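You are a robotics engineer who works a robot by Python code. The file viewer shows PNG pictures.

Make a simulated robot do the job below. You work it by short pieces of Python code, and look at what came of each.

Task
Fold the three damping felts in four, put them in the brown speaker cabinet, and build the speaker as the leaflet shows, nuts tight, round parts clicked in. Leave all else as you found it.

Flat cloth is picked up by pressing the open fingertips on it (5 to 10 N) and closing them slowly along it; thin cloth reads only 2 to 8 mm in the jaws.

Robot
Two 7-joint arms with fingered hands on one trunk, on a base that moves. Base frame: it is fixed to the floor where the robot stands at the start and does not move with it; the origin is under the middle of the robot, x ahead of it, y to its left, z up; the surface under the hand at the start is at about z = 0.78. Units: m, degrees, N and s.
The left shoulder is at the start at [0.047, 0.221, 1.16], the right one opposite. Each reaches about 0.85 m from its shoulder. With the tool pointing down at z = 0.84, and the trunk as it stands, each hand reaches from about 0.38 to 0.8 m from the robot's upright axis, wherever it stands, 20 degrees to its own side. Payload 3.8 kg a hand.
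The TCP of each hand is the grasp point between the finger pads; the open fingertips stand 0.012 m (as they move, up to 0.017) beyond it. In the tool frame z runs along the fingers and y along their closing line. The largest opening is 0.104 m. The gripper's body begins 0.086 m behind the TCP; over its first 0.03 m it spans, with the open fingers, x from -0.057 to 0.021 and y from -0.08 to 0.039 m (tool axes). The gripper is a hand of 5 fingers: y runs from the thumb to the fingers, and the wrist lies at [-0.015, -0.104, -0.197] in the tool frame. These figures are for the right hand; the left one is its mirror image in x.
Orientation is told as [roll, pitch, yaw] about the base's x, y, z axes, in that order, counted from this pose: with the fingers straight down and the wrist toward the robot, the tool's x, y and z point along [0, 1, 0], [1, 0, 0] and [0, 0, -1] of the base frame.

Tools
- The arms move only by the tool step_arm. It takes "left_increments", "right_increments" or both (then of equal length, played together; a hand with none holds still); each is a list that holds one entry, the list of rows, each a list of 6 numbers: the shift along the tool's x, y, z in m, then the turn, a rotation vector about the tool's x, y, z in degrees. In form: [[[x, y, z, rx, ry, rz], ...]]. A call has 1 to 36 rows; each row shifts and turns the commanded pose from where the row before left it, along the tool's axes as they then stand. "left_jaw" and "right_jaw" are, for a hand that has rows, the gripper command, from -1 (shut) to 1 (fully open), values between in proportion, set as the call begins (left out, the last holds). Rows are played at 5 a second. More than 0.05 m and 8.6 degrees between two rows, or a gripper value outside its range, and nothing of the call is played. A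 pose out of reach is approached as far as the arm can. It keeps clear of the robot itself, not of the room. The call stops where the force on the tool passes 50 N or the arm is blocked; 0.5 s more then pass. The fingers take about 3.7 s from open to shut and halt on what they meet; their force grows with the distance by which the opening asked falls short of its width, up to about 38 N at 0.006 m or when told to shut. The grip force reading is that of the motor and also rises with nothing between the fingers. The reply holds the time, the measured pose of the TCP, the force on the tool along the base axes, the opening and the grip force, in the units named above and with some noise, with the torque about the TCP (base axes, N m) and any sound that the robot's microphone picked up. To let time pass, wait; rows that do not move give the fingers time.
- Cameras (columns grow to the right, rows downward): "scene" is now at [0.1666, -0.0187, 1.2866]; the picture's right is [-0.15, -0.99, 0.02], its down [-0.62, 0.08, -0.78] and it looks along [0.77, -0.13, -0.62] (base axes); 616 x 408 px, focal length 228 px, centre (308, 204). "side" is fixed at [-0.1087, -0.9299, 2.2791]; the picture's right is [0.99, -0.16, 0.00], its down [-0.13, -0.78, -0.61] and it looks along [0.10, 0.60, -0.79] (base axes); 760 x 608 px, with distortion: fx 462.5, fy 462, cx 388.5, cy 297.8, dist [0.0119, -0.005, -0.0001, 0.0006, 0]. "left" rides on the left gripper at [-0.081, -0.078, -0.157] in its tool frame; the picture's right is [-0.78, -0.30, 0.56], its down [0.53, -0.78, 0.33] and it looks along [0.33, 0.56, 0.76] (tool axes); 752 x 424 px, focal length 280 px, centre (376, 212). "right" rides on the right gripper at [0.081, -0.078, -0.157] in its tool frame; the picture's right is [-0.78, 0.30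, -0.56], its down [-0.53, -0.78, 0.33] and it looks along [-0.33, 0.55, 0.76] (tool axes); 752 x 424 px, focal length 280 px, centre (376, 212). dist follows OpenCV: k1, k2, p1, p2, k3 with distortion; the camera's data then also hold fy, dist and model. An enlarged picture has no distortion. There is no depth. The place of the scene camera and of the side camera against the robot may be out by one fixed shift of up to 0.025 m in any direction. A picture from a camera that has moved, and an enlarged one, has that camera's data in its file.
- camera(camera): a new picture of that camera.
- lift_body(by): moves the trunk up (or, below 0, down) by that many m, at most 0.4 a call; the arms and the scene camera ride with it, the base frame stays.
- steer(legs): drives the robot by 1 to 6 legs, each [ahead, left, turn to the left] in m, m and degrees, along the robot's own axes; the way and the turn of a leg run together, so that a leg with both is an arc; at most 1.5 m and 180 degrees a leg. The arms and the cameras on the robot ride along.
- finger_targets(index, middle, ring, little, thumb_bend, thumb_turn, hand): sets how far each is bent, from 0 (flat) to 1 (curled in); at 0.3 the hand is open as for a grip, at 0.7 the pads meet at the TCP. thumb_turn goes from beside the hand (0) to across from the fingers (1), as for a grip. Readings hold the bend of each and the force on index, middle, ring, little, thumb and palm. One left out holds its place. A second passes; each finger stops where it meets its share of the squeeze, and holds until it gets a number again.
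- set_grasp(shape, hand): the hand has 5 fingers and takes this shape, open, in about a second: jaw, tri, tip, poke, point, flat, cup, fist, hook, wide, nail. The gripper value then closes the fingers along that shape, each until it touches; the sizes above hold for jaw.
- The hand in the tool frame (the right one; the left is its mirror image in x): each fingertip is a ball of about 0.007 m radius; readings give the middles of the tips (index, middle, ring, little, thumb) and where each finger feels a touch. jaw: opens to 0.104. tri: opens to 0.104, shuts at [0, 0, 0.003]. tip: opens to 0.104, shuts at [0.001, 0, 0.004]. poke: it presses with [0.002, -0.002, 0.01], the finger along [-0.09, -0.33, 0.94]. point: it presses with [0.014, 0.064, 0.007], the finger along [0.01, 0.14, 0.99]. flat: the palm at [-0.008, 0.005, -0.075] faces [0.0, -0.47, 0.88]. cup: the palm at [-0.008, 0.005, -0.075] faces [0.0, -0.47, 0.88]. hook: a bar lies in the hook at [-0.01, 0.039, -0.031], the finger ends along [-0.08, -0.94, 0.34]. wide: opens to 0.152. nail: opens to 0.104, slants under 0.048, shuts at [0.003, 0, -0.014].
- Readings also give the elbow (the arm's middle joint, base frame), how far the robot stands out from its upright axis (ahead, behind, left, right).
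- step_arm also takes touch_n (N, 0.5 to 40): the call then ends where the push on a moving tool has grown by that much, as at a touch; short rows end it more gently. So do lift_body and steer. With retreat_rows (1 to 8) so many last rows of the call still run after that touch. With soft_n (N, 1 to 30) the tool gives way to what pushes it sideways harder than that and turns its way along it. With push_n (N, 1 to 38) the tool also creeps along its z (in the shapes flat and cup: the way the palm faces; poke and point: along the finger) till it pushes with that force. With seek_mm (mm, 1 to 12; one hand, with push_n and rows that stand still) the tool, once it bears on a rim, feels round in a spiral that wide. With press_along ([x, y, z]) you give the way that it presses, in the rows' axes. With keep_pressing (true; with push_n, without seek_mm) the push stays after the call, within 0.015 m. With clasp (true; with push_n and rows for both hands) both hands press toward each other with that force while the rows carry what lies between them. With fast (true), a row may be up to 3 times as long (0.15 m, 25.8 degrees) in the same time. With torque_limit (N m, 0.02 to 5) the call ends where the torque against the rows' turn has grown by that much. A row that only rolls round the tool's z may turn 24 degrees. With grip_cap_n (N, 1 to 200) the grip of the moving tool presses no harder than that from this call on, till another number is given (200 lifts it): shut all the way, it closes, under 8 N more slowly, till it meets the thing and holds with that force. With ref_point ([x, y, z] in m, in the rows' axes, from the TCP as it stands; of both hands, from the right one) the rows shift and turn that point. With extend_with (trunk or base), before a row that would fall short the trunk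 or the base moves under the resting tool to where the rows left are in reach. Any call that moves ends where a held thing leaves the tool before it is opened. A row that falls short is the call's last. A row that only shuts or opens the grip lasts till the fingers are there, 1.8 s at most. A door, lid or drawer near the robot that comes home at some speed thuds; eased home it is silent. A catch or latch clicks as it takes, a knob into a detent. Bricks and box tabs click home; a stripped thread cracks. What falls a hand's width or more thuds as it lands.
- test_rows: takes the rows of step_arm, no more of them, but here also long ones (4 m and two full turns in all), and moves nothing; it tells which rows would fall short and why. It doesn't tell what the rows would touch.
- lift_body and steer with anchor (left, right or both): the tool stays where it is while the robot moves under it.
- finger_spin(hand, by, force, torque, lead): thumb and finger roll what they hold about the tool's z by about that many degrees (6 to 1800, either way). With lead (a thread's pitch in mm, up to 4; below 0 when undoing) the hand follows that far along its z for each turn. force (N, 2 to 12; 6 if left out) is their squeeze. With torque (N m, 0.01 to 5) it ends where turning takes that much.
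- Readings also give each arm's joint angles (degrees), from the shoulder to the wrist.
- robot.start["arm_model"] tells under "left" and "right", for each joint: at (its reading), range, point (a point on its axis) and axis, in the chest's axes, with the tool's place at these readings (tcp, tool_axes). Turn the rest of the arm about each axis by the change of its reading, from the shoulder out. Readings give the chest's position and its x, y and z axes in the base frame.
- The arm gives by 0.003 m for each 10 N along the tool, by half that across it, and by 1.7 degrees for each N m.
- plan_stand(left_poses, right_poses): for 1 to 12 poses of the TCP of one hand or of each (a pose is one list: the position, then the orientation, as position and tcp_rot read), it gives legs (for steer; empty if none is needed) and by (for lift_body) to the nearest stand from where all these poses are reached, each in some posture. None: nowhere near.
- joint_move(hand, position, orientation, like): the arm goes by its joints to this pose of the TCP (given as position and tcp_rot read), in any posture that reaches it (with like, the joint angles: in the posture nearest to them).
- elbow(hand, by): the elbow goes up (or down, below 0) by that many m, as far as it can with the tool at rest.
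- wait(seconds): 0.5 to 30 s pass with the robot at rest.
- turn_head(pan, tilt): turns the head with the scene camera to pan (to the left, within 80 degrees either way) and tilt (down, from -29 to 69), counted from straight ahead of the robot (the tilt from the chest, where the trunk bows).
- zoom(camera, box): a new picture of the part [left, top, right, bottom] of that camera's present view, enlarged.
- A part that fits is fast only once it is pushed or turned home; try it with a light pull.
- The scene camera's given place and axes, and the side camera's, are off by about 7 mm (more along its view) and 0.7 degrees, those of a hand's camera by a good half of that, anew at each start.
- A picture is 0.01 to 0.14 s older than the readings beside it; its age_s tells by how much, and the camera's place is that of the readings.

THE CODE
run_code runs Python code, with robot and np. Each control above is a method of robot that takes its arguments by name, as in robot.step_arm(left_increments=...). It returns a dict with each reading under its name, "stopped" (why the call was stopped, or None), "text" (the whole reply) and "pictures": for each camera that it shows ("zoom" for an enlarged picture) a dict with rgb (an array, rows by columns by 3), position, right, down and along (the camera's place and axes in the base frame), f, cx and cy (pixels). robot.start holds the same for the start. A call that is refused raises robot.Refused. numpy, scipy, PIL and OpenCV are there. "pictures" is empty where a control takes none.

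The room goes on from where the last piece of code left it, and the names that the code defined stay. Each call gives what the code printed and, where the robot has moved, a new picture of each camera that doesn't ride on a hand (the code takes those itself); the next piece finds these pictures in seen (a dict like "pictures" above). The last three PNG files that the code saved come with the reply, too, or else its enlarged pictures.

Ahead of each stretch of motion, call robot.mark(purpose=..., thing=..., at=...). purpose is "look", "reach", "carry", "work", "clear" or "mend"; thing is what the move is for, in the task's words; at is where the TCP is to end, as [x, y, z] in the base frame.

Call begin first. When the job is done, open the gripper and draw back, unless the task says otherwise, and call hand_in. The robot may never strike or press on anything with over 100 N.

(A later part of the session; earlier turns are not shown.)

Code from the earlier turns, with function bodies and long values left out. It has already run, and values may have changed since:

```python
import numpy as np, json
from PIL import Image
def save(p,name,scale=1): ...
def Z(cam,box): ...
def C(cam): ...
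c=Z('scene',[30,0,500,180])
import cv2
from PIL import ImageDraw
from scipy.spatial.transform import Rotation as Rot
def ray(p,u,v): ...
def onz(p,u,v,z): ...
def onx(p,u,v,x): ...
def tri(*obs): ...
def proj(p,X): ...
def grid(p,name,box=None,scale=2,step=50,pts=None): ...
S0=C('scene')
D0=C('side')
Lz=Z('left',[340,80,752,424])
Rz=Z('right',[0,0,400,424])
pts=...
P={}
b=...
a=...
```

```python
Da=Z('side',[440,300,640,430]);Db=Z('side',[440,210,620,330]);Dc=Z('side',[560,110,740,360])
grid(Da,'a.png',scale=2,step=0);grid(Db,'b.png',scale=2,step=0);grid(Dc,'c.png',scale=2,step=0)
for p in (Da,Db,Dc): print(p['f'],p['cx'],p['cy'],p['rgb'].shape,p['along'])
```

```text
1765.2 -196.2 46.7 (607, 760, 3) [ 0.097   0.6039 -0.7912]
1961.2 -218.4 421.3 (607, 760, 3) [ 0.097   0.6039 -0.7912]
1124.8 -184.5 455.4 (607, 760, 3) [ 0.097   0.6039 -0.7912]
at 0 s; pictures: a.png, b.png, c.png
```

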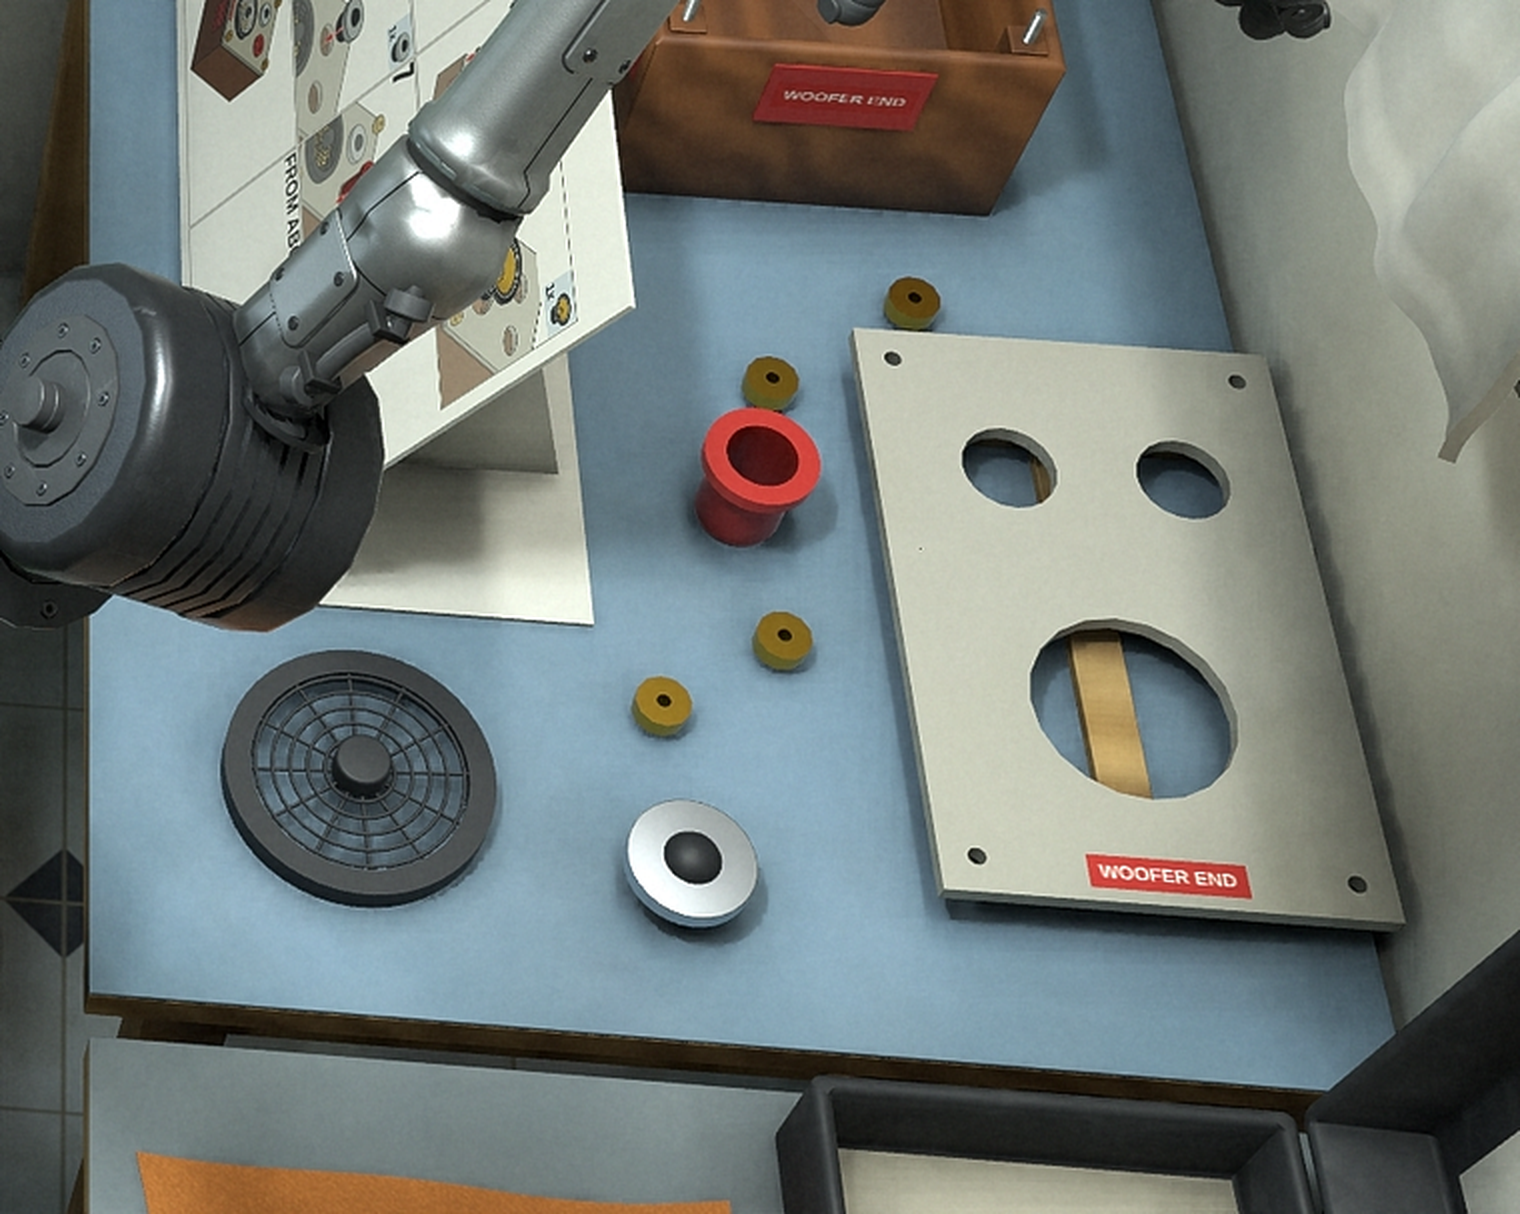

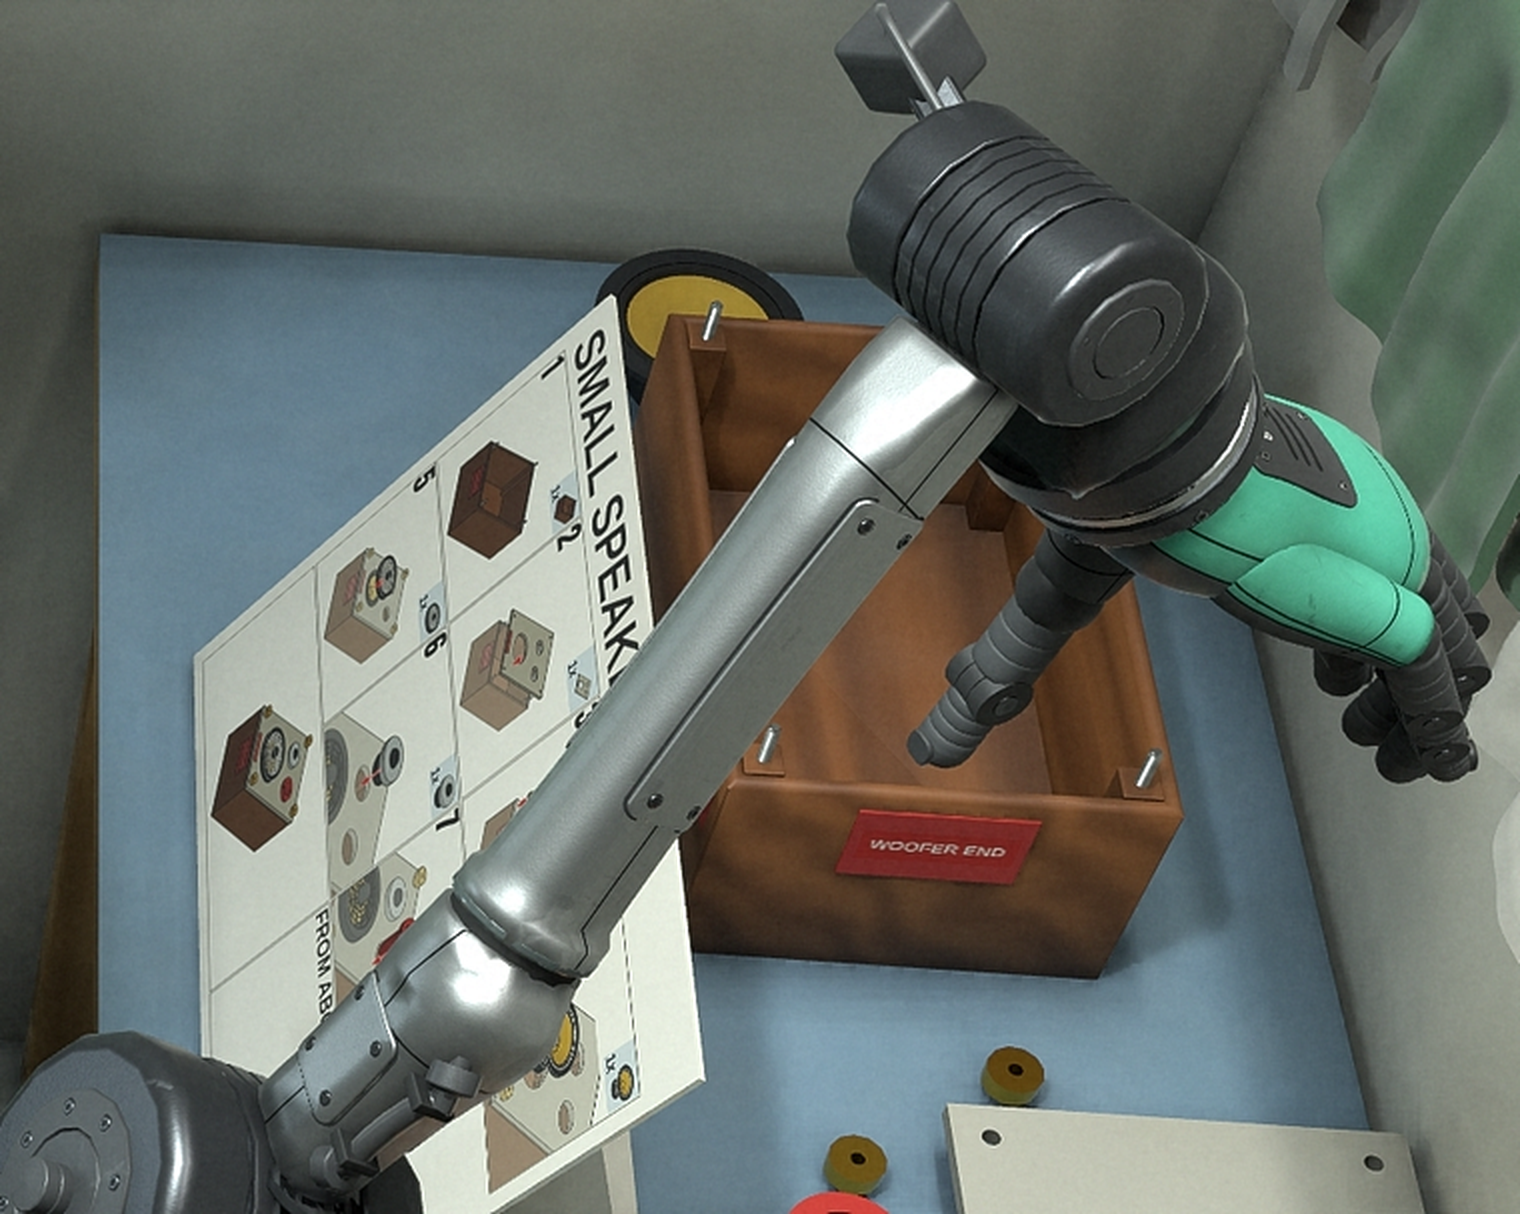

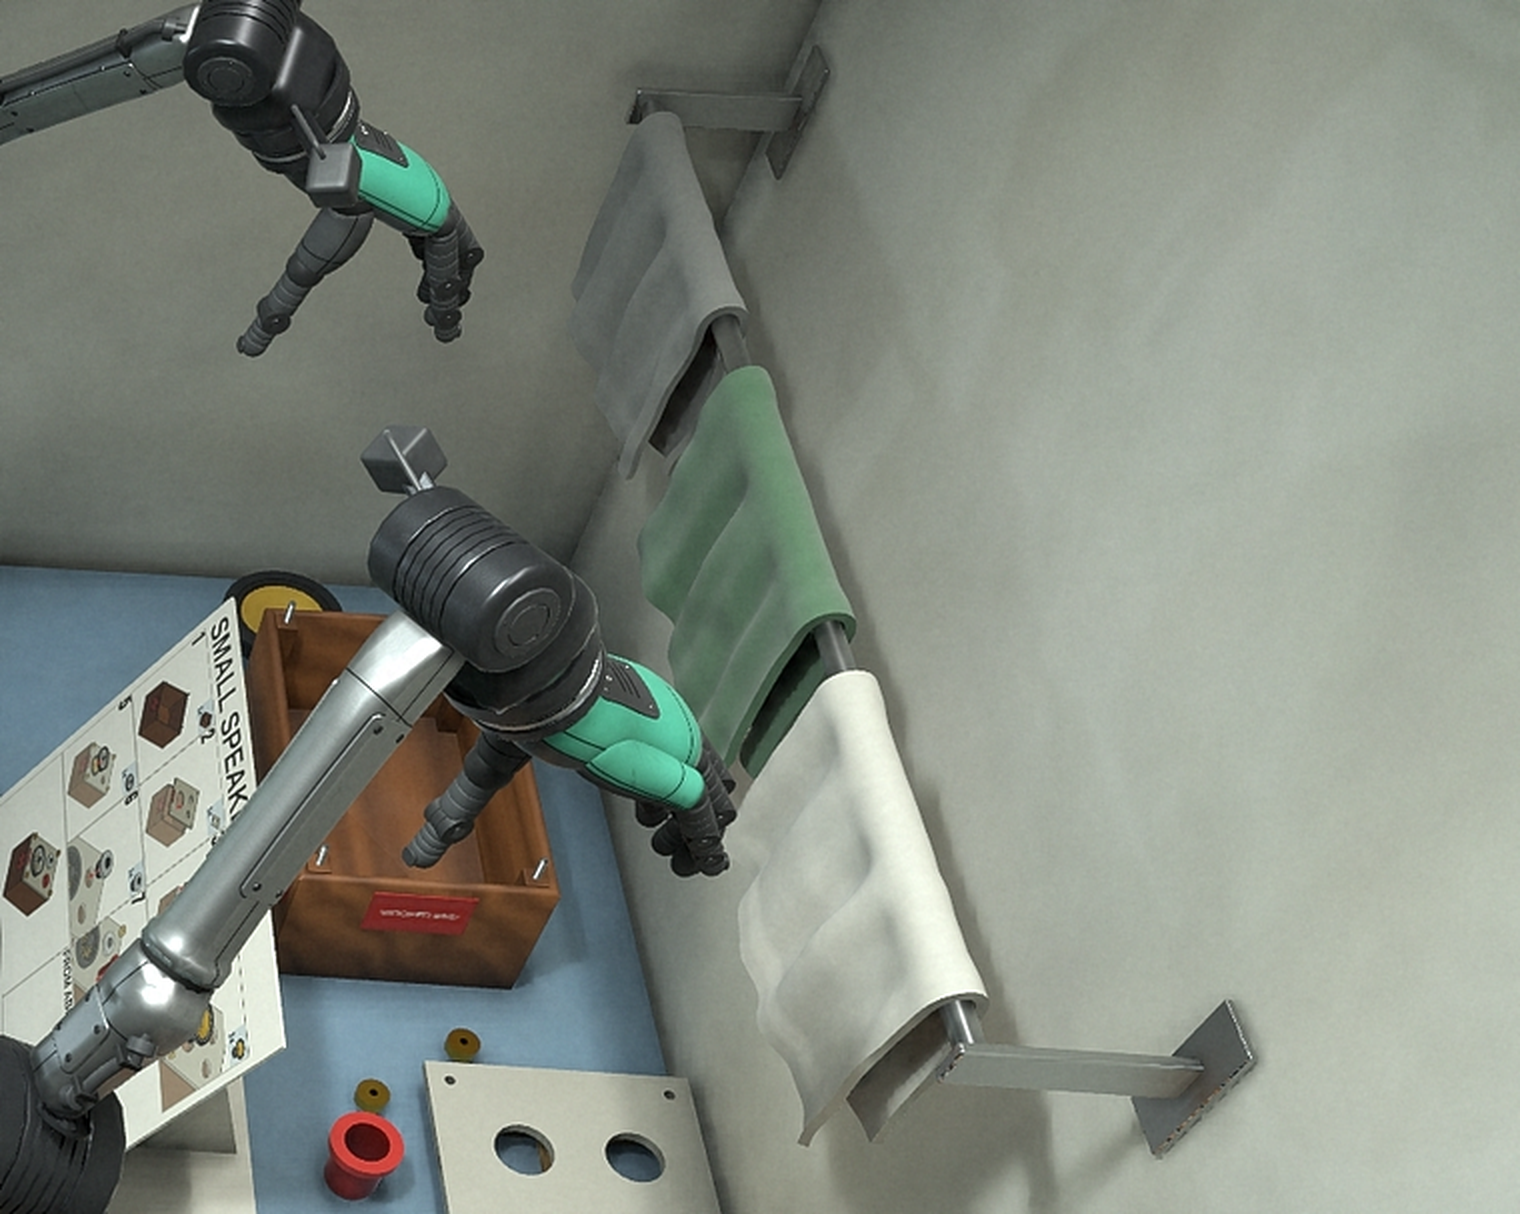

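```python
from scipy.optimize import least_squares
obs=[]
def add(cam,p,s,d):
    for k,(u,v) in d.items(): obs.append((cam,p,k,u/s,v/s))
add('L',Lz,2,{k:v[0] for k,v in pts.items()}); add('R',Rz,2,{k:v[1] for k,v in pts.items()})
add('L',Lz,2,{'leaf_tl':(668,561),'leaf_bl':(812,740),'stud_nl':(610,511),'tablenl':(570,798),'green_bl':(600,221)})
add('R',Rz,2,{'grille':(347,670),'white_br':(694,386)})
add('D',Da,2,{'nutA':(914,297),'nutB':(772,377),'nutC':(784,635),'nutD':(664,700),'tweeter':(692,858),'port':(762,456),'h_near_left':(893,358),'h_far_left':(1237,381),'h_near_right':(977,855),'h_far_right':(1358,884),'leaf_tr':(632,305),'grille':(362,760),'tablenr':(88,992)})
add('D',Db,2,{'stud_nl':(716,305),'stud_nr':(774,729),'stud_fr':(1154,753),'tablenl':(101,234),'leaf_tl':(612,296),'leaf_bl':(194,657),'thumbR':(935,748)})
add('D',Dc,2,{'thumbL':(251,345),'white_br':(803,1143),'grey_br':(625,478)})
add('S',S0,2.4,{'stud_fl':(407,394),'stud_fr':(618,411),'stud_nl':(314,477),'leaf_tl':(316,430),'leaf_tr':(892,477),'leaf_br':(849,856),'leaf_bl':(333,796),'tweeter':(964,626),'grille':(953,762),'h_far_left':(733,444),'h_far_right':(914,458),'h_near_right':(935,538),'tablefr':(967,477),'tablenr':(1143,965),'green_br':(730,192),'green_bl':(488,190),'white_br':(1026,215),'grey_br':(427,177)})
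def adj(p,c):
    q=dict(p);R=Rot.from_rotvec(c[3:]).as_matrix()
    q['position']=np.array(p['position'])+c[:3]
    for k in('right','down','along'): q[k]=R@np.array(p[k])
    return q
cams=['L','R','S','D'];names=sorted({o[2] for o in obs})
known={'thumbL':np.array([0.4902-0.0591,0.0755,1.4205-0.002]),'thumbR':np.array([0.4322-0.0589,-0.3185,1.4408-0.002])}
X0=[known[n] if n in known else tri(*[(o[1],o[3],o[4]) for o in obs if o[2]==n])[0] for n in names]
sig={'L':(0.004,0.007),'R':(0.004,0.007),'S':(0.015,0.012),'D':(0.015,0.012)}
pxs={'L':0.003,'R':0.003,'S':0.003,'D':0.0008}
def res(x):
    cs={c:x[6*i:6*i+6] for i,c in enumerate(cams)};X=dict(zip(names,x[24:].reshape(-1,3)));r=[]
    for c,p,k,u,v in obs:
        r+=list((proj(adj(p,cs[c]),X[k])-[u,v])/p['f']/pxs[c])
    for c in cams: r+=list(cs[c][:3]/sig[c][0])+list(cs[c][3:]/sig[c][1])
    for k in known: r+=list((X[k]-known[k])/0.004)
    for g in (['nutA','nutB','nutC','nutD'],['h_far_left','h_near_left','h_far_right','h_near_right'],['stud_fl','stud_fr','stud_nl','stud_nr'],['tablenl','tablenr','tablefr'],['leaf_tl','leaf_tr'],['leaf_bl','leaf_br']):
        z=np.array([X[k][2] for k in g]);r+=list((z-z.mean())/0.0007)
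    return np.array(r)
sol=least_squares(res,np.r_[np.zeros(24),np.ravel(X0)],loss='soft_l1')
CS={c:sol.x[6*i:6*i+6] for i,c in enumerate(cams)};P=dict(zip(names,sol.x[24:].reshape(-1,3)))
for c in cams: print(c,CS[c][:3],np.degrees(CS[c][3:]))
d=P['tablenl']-P['tablenr'];th=-np.arctan2(d[0],d[1]);print('table yaw',np.degrees(th))
RT=Rot.from_rotvec([0,0,th]).as_matrix()
for k in names: print(k,P[k],'T',RT.T@P[k])
print(np.sqrt(np.mean(sol.fun**2)),np.abs(sol.fun).max())
```

```text
L [-0.001   0.0011  0.003 ] [ 0.1533 -0.2045  0.0406]
R [-0.0005  0.0008 -0.0004] [-0.2997 -0.0095 -0.645 ]
S [ 0.0044 -0.0003 -0.0067] [-0.4345  0.8198  0.318 ]
D [ 0.0145 -0.0004 -0.0205] [0.345  0.2113 0.1153]
table yaw -13.837340310997657
cab_bot_nr [0.5792 0.0603 0.7934] T [0.548  0.1971 0.7934]
green_bl [0.7911 0.1286 1.1626] T [0.7373 0.3141 1.1626]
green_br [ 0.7362 -0.0974  1.1714] T [0.7381 0.0815 1.1714]
grey_br [0.8018 0.1849 1.1717] T [0.7343 0.3713 1.1717]
grille [ 0.3539 -0.2445  0.8099] T [ 0.4021 -0.1528  0.8099]
h_far_left [ 0.827  -0.1213  0.8221] T [0.832  0.08   0.8221]
h_far_right [ 0.7643 -0.3777  0.8221] T [ 0.8325 -0.184   0.8221]
h_near_left [ 0.6675 -0.0819  0.8221] T [0.6677 0.0801 0.8221]
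h_near_right [ 0.6045 -0.3382  0.8221] T [ 0.6679 -0.1838  0.8221]
leaf_bl [0.4028 0.2667 0.7948] T [0.3273 0.3553 0.7948]
leaf_br [ 0.3026 -0.1387  0.7949] T [ 0.327  -0.0623  0.7949]
leaf_tl [0.5508 0.2312 1.0501] T [0.4795 0.3562 1.0501]
leaf_tr [ 0.4495 -0.1756  1.05  ] T [ 0.4785 -0.063   1.05  ]
nutA [ 0.7016 -0.038   0.803 ] T [0.6903 0.1309 0.803 ]
nutB [ 0.6144 -0.0722  0.803 ] T [0.6139 0.0769 0.803 ]
nutC [ 0.569  -0.2098  0.8029] T [ 0.6027 -0.0676  0.8029]
nutD [ 0.5017 -0.2338  0.803 ] T [ 0.5431 -0.1071  0.803 ]
port [ 0.5759 -0.1356  0.8404] T [0.5916 0.0061 0.8404]
stud_fl [0.8152 0.284  0.9342] T [0.7237 0.4707 0.9342]
stud_fr [0.7523 0.0306 0.9341] T [0.7231 0.2097 0.9341]
stud_nl [0.6572 0.3258 0.9341] T [0.5602 0.4735 0.9341]
stud_nr [0.5948 0.0708 0.9341] T [0.5606 0.211  0.9341]
tablefr [ 0.7558 -0.4584  0.7884] T [ 0.8435 -0.2644  0.7884]
tablenl [0.432  0.5726 0.7884] T [0.2825 0.6593 0.7884]
tablenr [ 0.2109 -0.3247  0.7884] T [ 0.2825 -0.2649  0.7884]
thumbL [0.4308 0.0765 1.4195] T [0.4    0.1773 1.4195]
thumbR [ 0.374  -0.3226  1.4369] T [ 0.4403 -0.2238  1.4369]
tweeter [ 0.4827 -0.3173  0.8156] T [ 0.5446 -0.1926  0.8156]
white_br [ 0.6661 -0.3586  1.1664] T [ 0.7326 -0.1888  1.1664]
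1.4426557758414278 15.846562927624504
at 0 s; pictures: none, as the robot has not moved
```

```python
def T(X): return RT.T@np.asarray(X,float)
def B(X): return RT@np.asarray(X,float)
La=Z('left',[190,0,560,200]);Lb=Z('left',[440,0,752,176]);Ra=Z('right',[150,0,500,210])
grid(La,'a.png',scale=2,step=0);grid(Lb,'b.png',scale=2,step=0);grid(Ra,'c.png',scale=2,step=0)
```

```text
at 0 s; pictures: a.png, b.png, c.png
```

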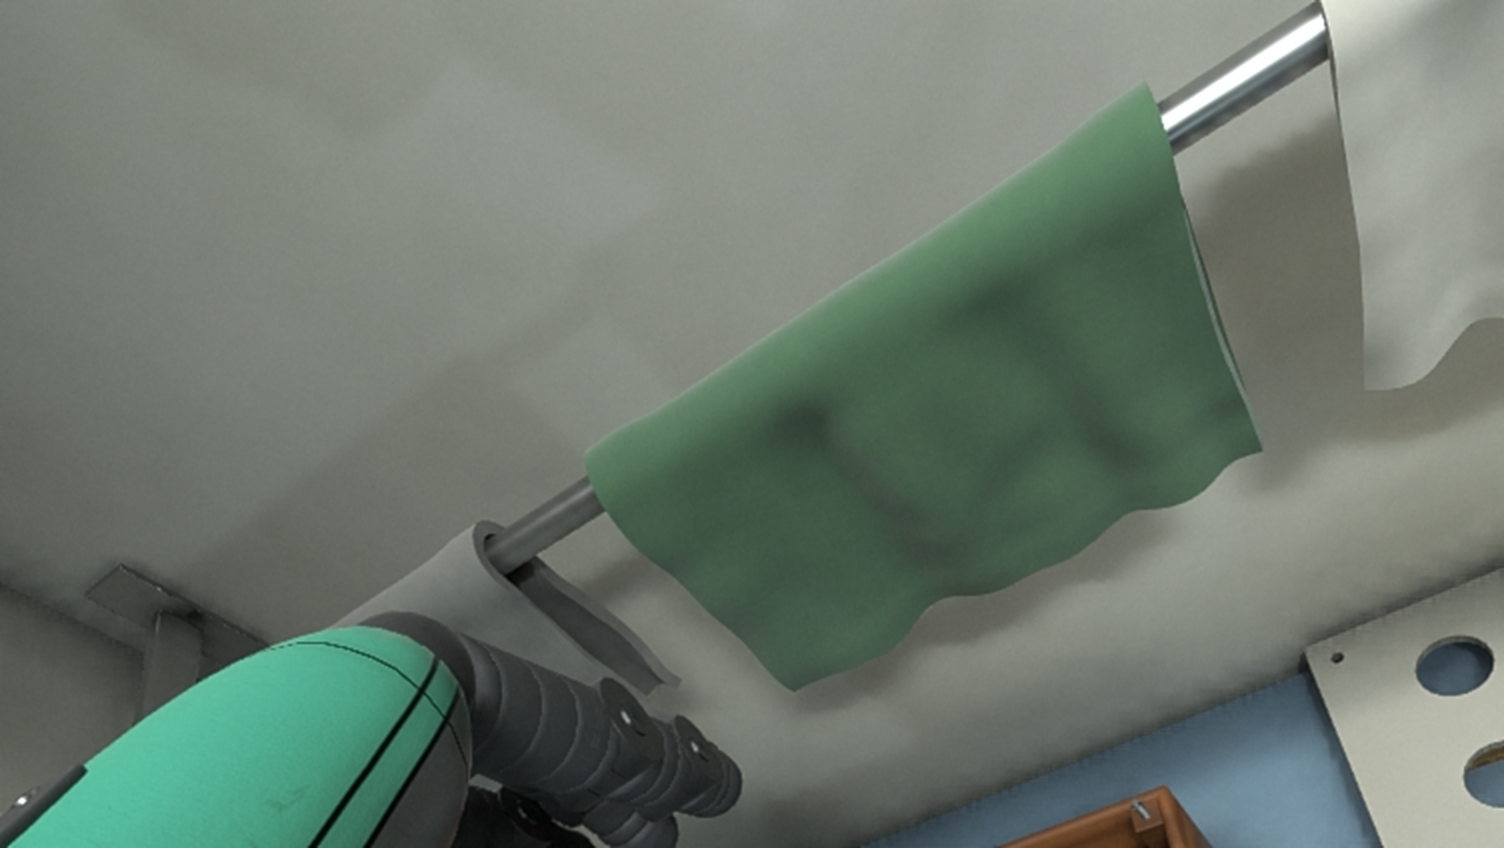

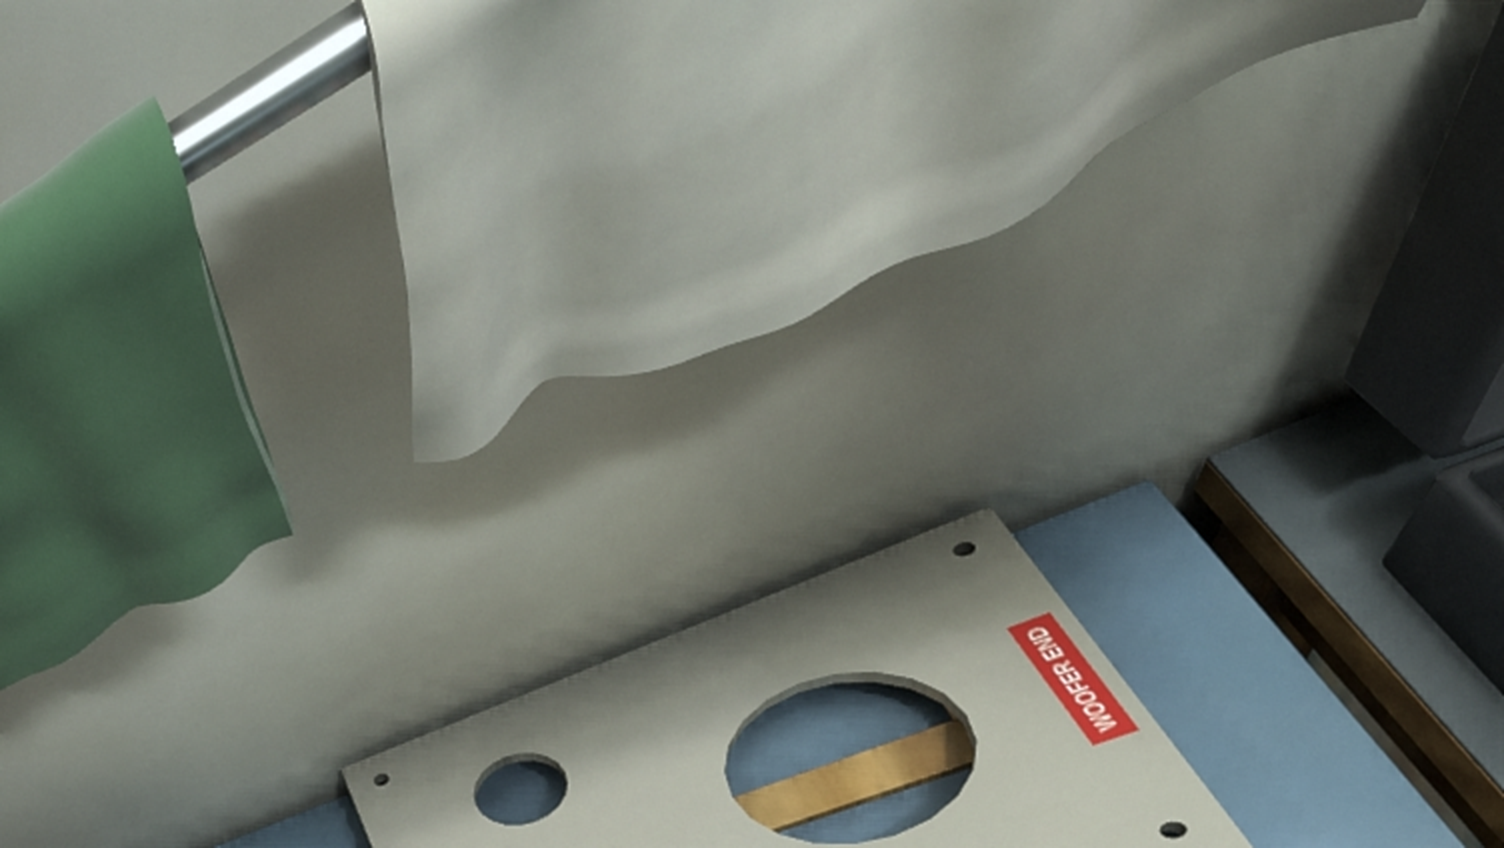

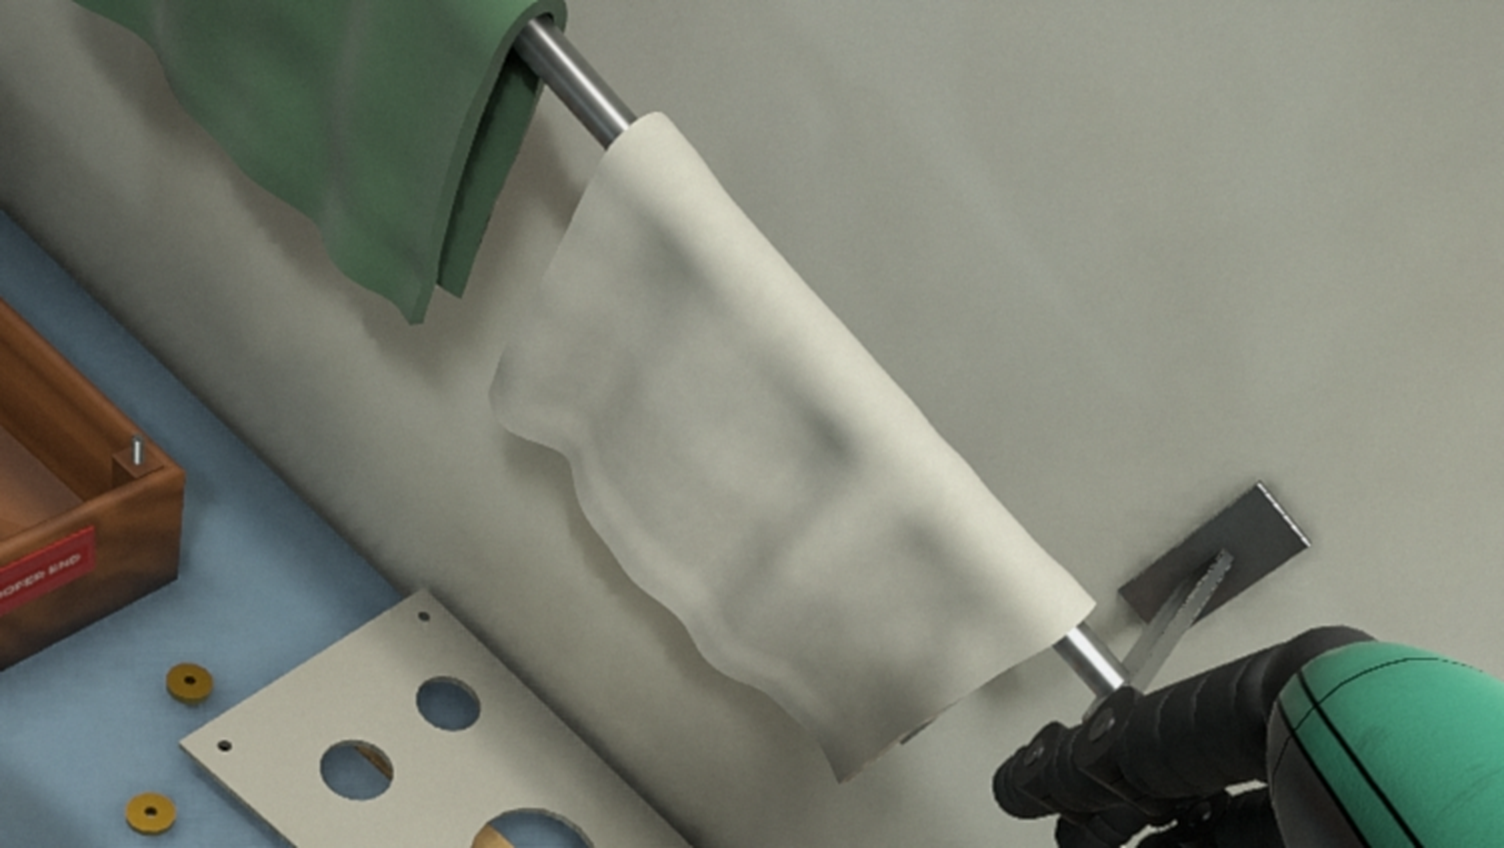

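```python
def A_(c,p): return adj(p,CS[c])
aLa,aLb,aRa,aDc,aDb,aDa,aLz,aRz,aS0=A_('L',La),A_('L',Lb),A_('R',Ra),A_('D',Dc),A_('D',Db),A_('D',Da),A_('L',Lz),A_('R',Rz),A_('S',S0)
def rayT(p,u,v):
    o,d=ray(p,u,v);return T(o),T(d)
def onT(p,u,v,ax,val):
    o,d=rayT(p,u,v);return o+d*(val-o[ax])/d[ax]
# rail: x,z from rays through its centre line
rr=[(aLa,1165,127),(aLa,1325,32),(aLa,598,494),(aLa,500,555),(aRa,532,32),(aRa,622,135),(aRa,1070,634),(aRa,1112,682),(aDc,826,632),(aDc,842,668),(aDc,728,335),(aDc,738,362),(aDc,958,1012),(aDc,966,1040)]
A=[];b=[]
for p,u,v in rr:
    o,d=rayT(p,u/2,v/2);n=np.array([d[2],-d[0]]);n/=np.linalg.norm(n);A.append(n);b.append(n@o[[0,2]])
rail,*_=np.linalg.lstsq(np.array(A),np.array(b),rcond=None);print('rail',rail,np.array(A)@rail-b)
for nm,p,u,v in [('green R',aLa,1165,127),('white L',aLa,1328,32),('green L',aLa,596,494),('grey R',aLa,487,535),('white R',aRa,1075,625),('white L',aRa,640,120),('green R',aRa,540,15),('grey L',aDc,655,118),('bracketL',aDc,640,103),('bracketR',aDc,962,1055)]:
    print(nm,onT(p,u/2,v/2,2,rail[1]),onT(p,u/2,v/2,0,rail[0]))
o,d=ray(aLa,1165/2,127/2);dist=np.linalg.norm(B([rail[0],0.08,rail[1]])-o);print('dia',49/2/aLa['f']*dist*0.9)
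def t2(*o): 
    X,e=tri(*[(p,u/2,v/2) for p,u,v in o]);return T(X),e
print('plateR top',t2((aRa,1308,547),(aDc,1253,1058)),t2((aRa,1260,483),(aDc,1228,1000)))
print('plateL top',t2((aLa,122,565),(aDc,830,72)),t2((aLa,87,596),(aDc,817,45)))
print('green front',t2((aLa,1262,450),(aRa,412,323)),'back',onT(aRa,461/2,297/2,1,0.081))
print('white front',t2((aRa,840,782),(aDc,803,1143)),'back',t2((aRa,903,743),(aDc,872,1141)))
print('grey front',t2((aLa,648,693),(aDc,625,478)),'back',t2((aLa,678,684),(aDc,668,458)))
print('white bl',onT(aLb,414/2,461/2,0,0.737),'grey bl',onT(aS0,204/2.4,170/2.4,0,0.737))
for xw in(0.85,0.86,0.87): print('corner',onT(aDc,800/2,50/2,0,xw),onT(aDc,600/2,500/2,0,xw),onT(aLa,50/2,608/2,0,xw))
print('woofer',t2((aDb,695,318),(aLz,590,517)), onT(aS0,290/2.4,530/2.4,2,0.82))
```

```text
rail [0.7472 1.3166] [ 0.0011 -0.0007  0.0002  0.0008  0.0001 -0.0005 -0.0004 -0.0007 -0.0012
  0.0006  0.0006  0.001  -0.0001 -0.0008]
green R [0.749  0.0758 1.3166] [0.7472 0.0759 1.318 ]
white L [0.7453 0.0292 1.3166] [0.7472 0.0288 1.3152]
green L [0.7482 0.3081 1.3166] [0.7472 0.3075 1.3173]
grey R [0.7646 0.3697 1.3166] [0.7472 0.3565 1.3293]
white R [ 0.7526 -0.2006  1.3166] [ 0.7472 -0.1998  1.3209]
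white L [0.7594 0.036  1.3166] [0.7472 0.0298 1.3261]
green R [0.7567 0.0805 1.3166] [0.7472 0.0744 1.3241]
grey L [0.7488 0.6006 1.3166] [0.7472 0.5967 1.319 ]
bracketL [0.7416 0.6195 1.3166] [0.7472 0.6337 1.3079]
bracketR [ 0.7418 -0.2304  1.3166] [ 0.7472 -0.2242  1.3082]
dia 0.01684819219486021
plateR top (array([ 0.8546, -0.2506,  1.3566]), array([0.0002, 0.0002])) (array([ 0.8544, -0.2163,  1.3578]), array([0.0004, 0.0004]))
plateL top (array([0.8563, 0.6007, 1.3589]), array([0.0002, 0.0002])) (array([0.8561, 0.6367, 1.358 ]), array([0., 0.]))
green front (array([0.7373, 0.0821, 1.1701]), array([0., 0.])) back [0.763  0.081  1.1755]
white front (array([ 0.7325, -0.1885,  1.1653]), array([0.0006, 0.0006])) back (array([ 0.7613, -0.1965,  1.1844]), array([0., 0.]))
grey front (array([0.738 , 0.3697, 1.1898]), array([0.0148, 0.0148])) back (array([0.7525, 0.3646, 1.1941]), array([0.0036, 0.0036]))
white bl [0.737  0.0424 1.1762] grey bl [0.737  0.6021 1.167 ]
corner [0.85   0.6459 1.3483] [0.85   0.6485 0.9138] [0.85   0.6527 1.3684]
corner [0.86   0.6677 1.3356] [0.86   0.6704 0.8951] [0.86   0.6652 1.3637]
corner [0.87   0.6896 1.323 ] [0.87   0.6923 0.8764] [0.87   0.6777 1.3589]
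woofer (array([0.5761, 0.5473, 0.8565]), array([0.0015, 0.0015])) [0.5896 0.5795 0.82  ]
at 0 s; pictures: none, as the robot has not moved
```

```python
De=Z('side',[250,230,490,490]);aDe=A_('D',De)
ptsg=[B([x,y,0]) for x in np.arange(-0.7,0.51,0.1) for y in np.arange(-0.6,0.71,0.1)]
im=Image.fromarray(De['rgb']).resize((1520,1214),Image.LANCZOS);d=ImageDraw.Draw(im)
for x in np.arange(-0.8,0.51,0.2):
  for y in np.arange(-0.6,0.81,0.2):
    u,v=proj(aDe,B([x,y,0]))*2;d.ellipse([u-2,v-2,u+2,v+2],fill=(255,0,255));d.text((u+3,v),f"{x:.1f},{y:.1f}",fill=(255,255,0))
im.save('a.png')
```

```text
at 0 s; pictures: a.png
```

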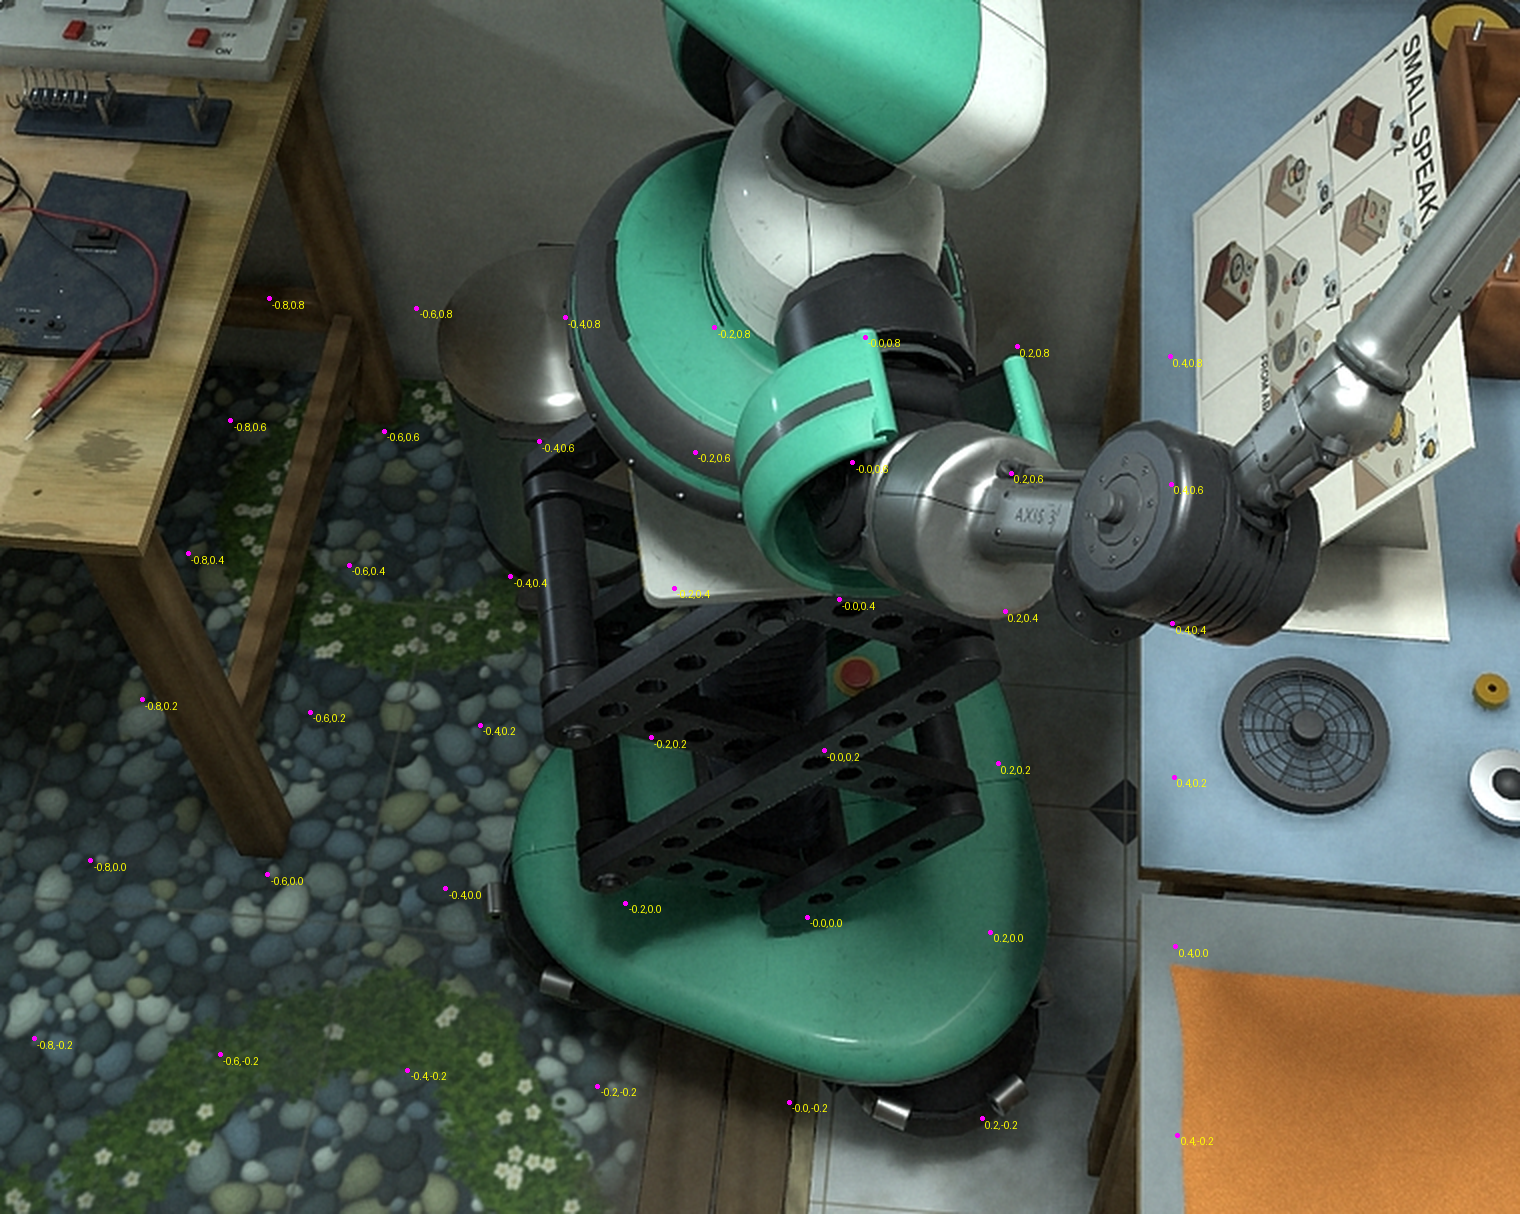

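```python
R0m=np.array([[0,1,0],[1,0,0],[0,0,-1.]]).T
THD=np.degrees(th)
def Rrpy(r): return Rot.from_euler('xyz',r,degrees=True).as_matrix()@R0m
def rpy(R): return Rot.from_matrix(R@R0m.T).as_euler('xyz',degrees=True)
def PT(x,y,z,roll=0,pitch=0,yaw=0):  # table frame -> base pose
    return (B([x,y,z]),RT@Rrpy([roll,pitch,yaw]))
ST=dict(robot.start)
def upd(r):
    for k,v in r.items():
        if k not in('pictures','text'): ST[k]=v
    return r
def cur(h): return (np.array(ST[h+'_position'],float),Rrpy(ST[h+'_tcp_rot']))
def curT(h):
    p,R=cur(h);return np.r_[T(p),rpy(RT.T@R)]
def show(r=None,hands=('left','right')):
    if r is not None: print('stopped:',r.get('stopped'),'|',[l for l in r['text'].split('\n') if not l.startswith(('left_','right_','t:','chest','robot x','stands','trunk tr','head pan'))])
    for h in hands:
        c=curT(h);print(h,'T',np.round(c[:3],4),np.round(c[3:],1),'w',ST[h+'_width'],'gf',ST[h+'_gripper_force'],'F',ST[h+'_wrist_force'],'ff',ST[h+'_finger forces'],'\n    q',ST[h+'_joint angles'],'elb',np.round(T(ST[h+'_elbow']),3))
    x,y,hd=ST['robot x, y, heading'];print('base T',np.round(T([x,y,0])[:2],3),round(hd-THD,1),'chest',np.round(T(ST['chest position']),3),'tilt',round(np.degrees(np.arcsin(-ST['chest axes'][0][2])),1),'travel',ST['trunk travel left (down, up)'],'t',ST['t'])
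def rows_of(start,poses):
    out=[];p,R=start
    for q,Q in poses:
        out.append(list(R.T@(q-p))+list(np.degrees(Rot.from_matrix(R.T@Q).as_rotvec())));p,R=q,Q
    return [[float(a) for a in r] for r in out]
def plist(P_): return [float(a) for a in np.r_[P_[0],rpy(P_[1])]]
AM=robot.start['arm_model']
def fk(h,q,chest):
    m=AM[h];R=np.eye(3);t=np.zeros(3);pts_=[];ax=[]
    for i in range(7):
        a=np.array(m['axis'][i]);a/=np.linalg.norm(a);c=np.array(m['point'][i])
        pts_.append(R@c+t);ax.append(R@a)
        Ri=Rot.from_rotvec(a*np.radians(q[i]-m['at'][i])).as_matrix()
        t=R@(c-Ri@c)+t;R=R@Ri
    cp,cR=chest
    return cp+cR@(R@np.array(m['tcp'])+t),cR@R@np.array(m['tool_axes']).T,np.array(pts_)@cR.T+cp,np.array(ax)@cR.T
def chest_now(): return (np.array(ST['chest position']),np.array(ST['chest axes']).T)
def chest_at(x,y,hd,z,tilt=0): return (B([x,y,z]),RT@Rot.from_euler('ZY',[hd,tilt],degrees=True).as_matrix())
def ik(h,P_,q0,chest,elb=None,it=60):
    q=np.array(q0,float);rg=np.array(AM[h]['range'])
    for k in range(it):
        p,R,J,a=fk(h,q,chest)
        e=np.r_[P_[0]-p,0.25*Rot.from_matrix(P_[1]@R.T).as_rotvec()]
        Jm=np.vstack([np.cross(a,p-J).T,0.25*a.T])
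        Ji=Jm.T@np.linalg.inv(Jm@Jm.T+1e-4*np.eye(6));dq=Ji@e
        if elb is not None and k<it-15:
            g=np.r_[np.cross(a[:3],J[3]-J[:3])@(elb-J[3]),np.zeros(4)];dq+=(np.eye(7)-Ji@Jm)@g*6
        dq*=min(1,0.3/np.abs(dq).max()) if np.abs(dq).max()>0 else 1
        q=np.clip(q+np.degrees(dq),rg[:,0]+2,rg[:,1]-2)
        if elb is None and np.linalg.norm(e)<2e-4: break
    return q,np.linalg.norm(e)
for h in('left','right'):
    p,R,J,a=fk(h,ST[h+'_joint angles'],chest_now());print(p,rpy(R),J[3],np.linalg.norm(J[3]-J[1]),np.linalg.norm(J[5]-J[3]))
show()
print(robot.plan_stand(left_poses=[plist(PT(0.747,0.0,1.317,0,-25,0))],right_poses=[plist(PT(0.747,-0.17,1.317,0,-25,0))]))
print(robot.test_rows(left_increments=[rows_of(cur('left'),[PT(0.72,0.0,1.38,0,-25,0),PT(0.747,0.0,1.317,0,-25,0)])],right_increments=[rows_of(cur('right'),[PT(0.72,-0.17,1.38,0,-25,0),PT(0.747,-0.17,1.317,0,-25,0)])]))
```

```text
[0.4949 0.075  1.4183] [ 0.2155  0.5706 -0.0863] [0.2102 0.2595 1.4015] 0.29342306530461554 0.3293443577299243
[ 0.4375 -0.3182  1.4387] [0.1631 0.1639 0.5173] [ 0.1563 -0.3999  1.3666] 0.2935173830812118 0.32924306036794115
left T [0.4579 0.1905 1.4205] [ 0.2  0.4 13.7] w 0.1037 gf 0.0 F [0.0, 0.0, 0.0] ff [0.0, 0.0, 0.0, 0.1, 0.0, 0.0] 
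    q [154.1, 13.3, -98.6, 50.1, 107.6, -99.9, 36.6] elb [0.142 0.303 1.401]
right T [ 0.4958 -0.2059  1.4408] [ 0.2 -0.1 14.3] w 0.1037 gf 0.1 F [0.0, 0.0, 0.0] ff [0.0, 0.0, 0.2, 0.0, 0.0, 0.0] 
    q [160.5, 43.2, -97.9, 60.1, -77.9, 108.3, -162.7] elb [ 0.247 -0.351  1.366]
base T [ 0.004 -0.003] 14.0 chest [0.004 0.001 1.166] tilt 7.1 travel [-0.237, 0.219] t 0.0
{'stopped': None, 'text': 'legs: [[0.075, 0.0, 0.0], [0.0, 0.0, -15.0]]\nby: 0.2', 'legs': [[0.075, 0.0, 0.0], [0.0, 0.0, -15.0]], 'by': 0.2, 'pictures': {}}
{'stopped': None, 'text': 'left hand would fall short: row 1, 2 (row 1: the arm is stretched; short by 0.162 m and 14.0 degrees; no clear posture reaches the last pose from here; it does with the base 0.1 m ahead and 0.0 to the left and the trunk moved by 0.15; with extend_with the robot looks for a place from which the rows are in reach)\nleft fingertips at the last pose, as now bent (base frame): [[0.778, -0.197, 1.338], [0.783, -0.181, 1.337], [0.786, -0.164, 1.341], [0.78, -0.147, 1.357], [0.676, -0.166, 1.289]]\nright fingertips at the last pose, as now bent (base frame): [[0.74, -0.351, 1.338], [0.737, -0.368, 1.337], [0.731, -0.384, 1.341], [0.718, -0.396, 1.357], [0.635, -0.331, 1.289]]', 'left hand would fall short': 'row 1, 2 (row 1: the arm is stretched; short by 0.162 m and 14.0 degrees; no clear posture reaches the last pose from here; it does with the base 0.1 m ahead and 0.0 to the left and the trunk moved by 0.15; with extend_with the robot looks for a place from which the rows are in reach)', 'left fingertips at the last pose, as now bent (base frame)': [[0.778, -0.197, 1.338], [0.783, -0.181, 1.337], [0.786, -0.164, 1.341], [0.78, -0.147, 1.357], [0.676, -0.166, 1.289]], 'right fingertips at the last pose, as now bent (base frame)': [[0.74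, -0.351, 1.338], [0.737, -0.368, 1.337], [0.731, -0.384, 1.341], [0.718, -0.396, 1.357], [0.635, -0.331, 1.289]], 'pictures': {}}
at 0 s; pictures: scene, side
```

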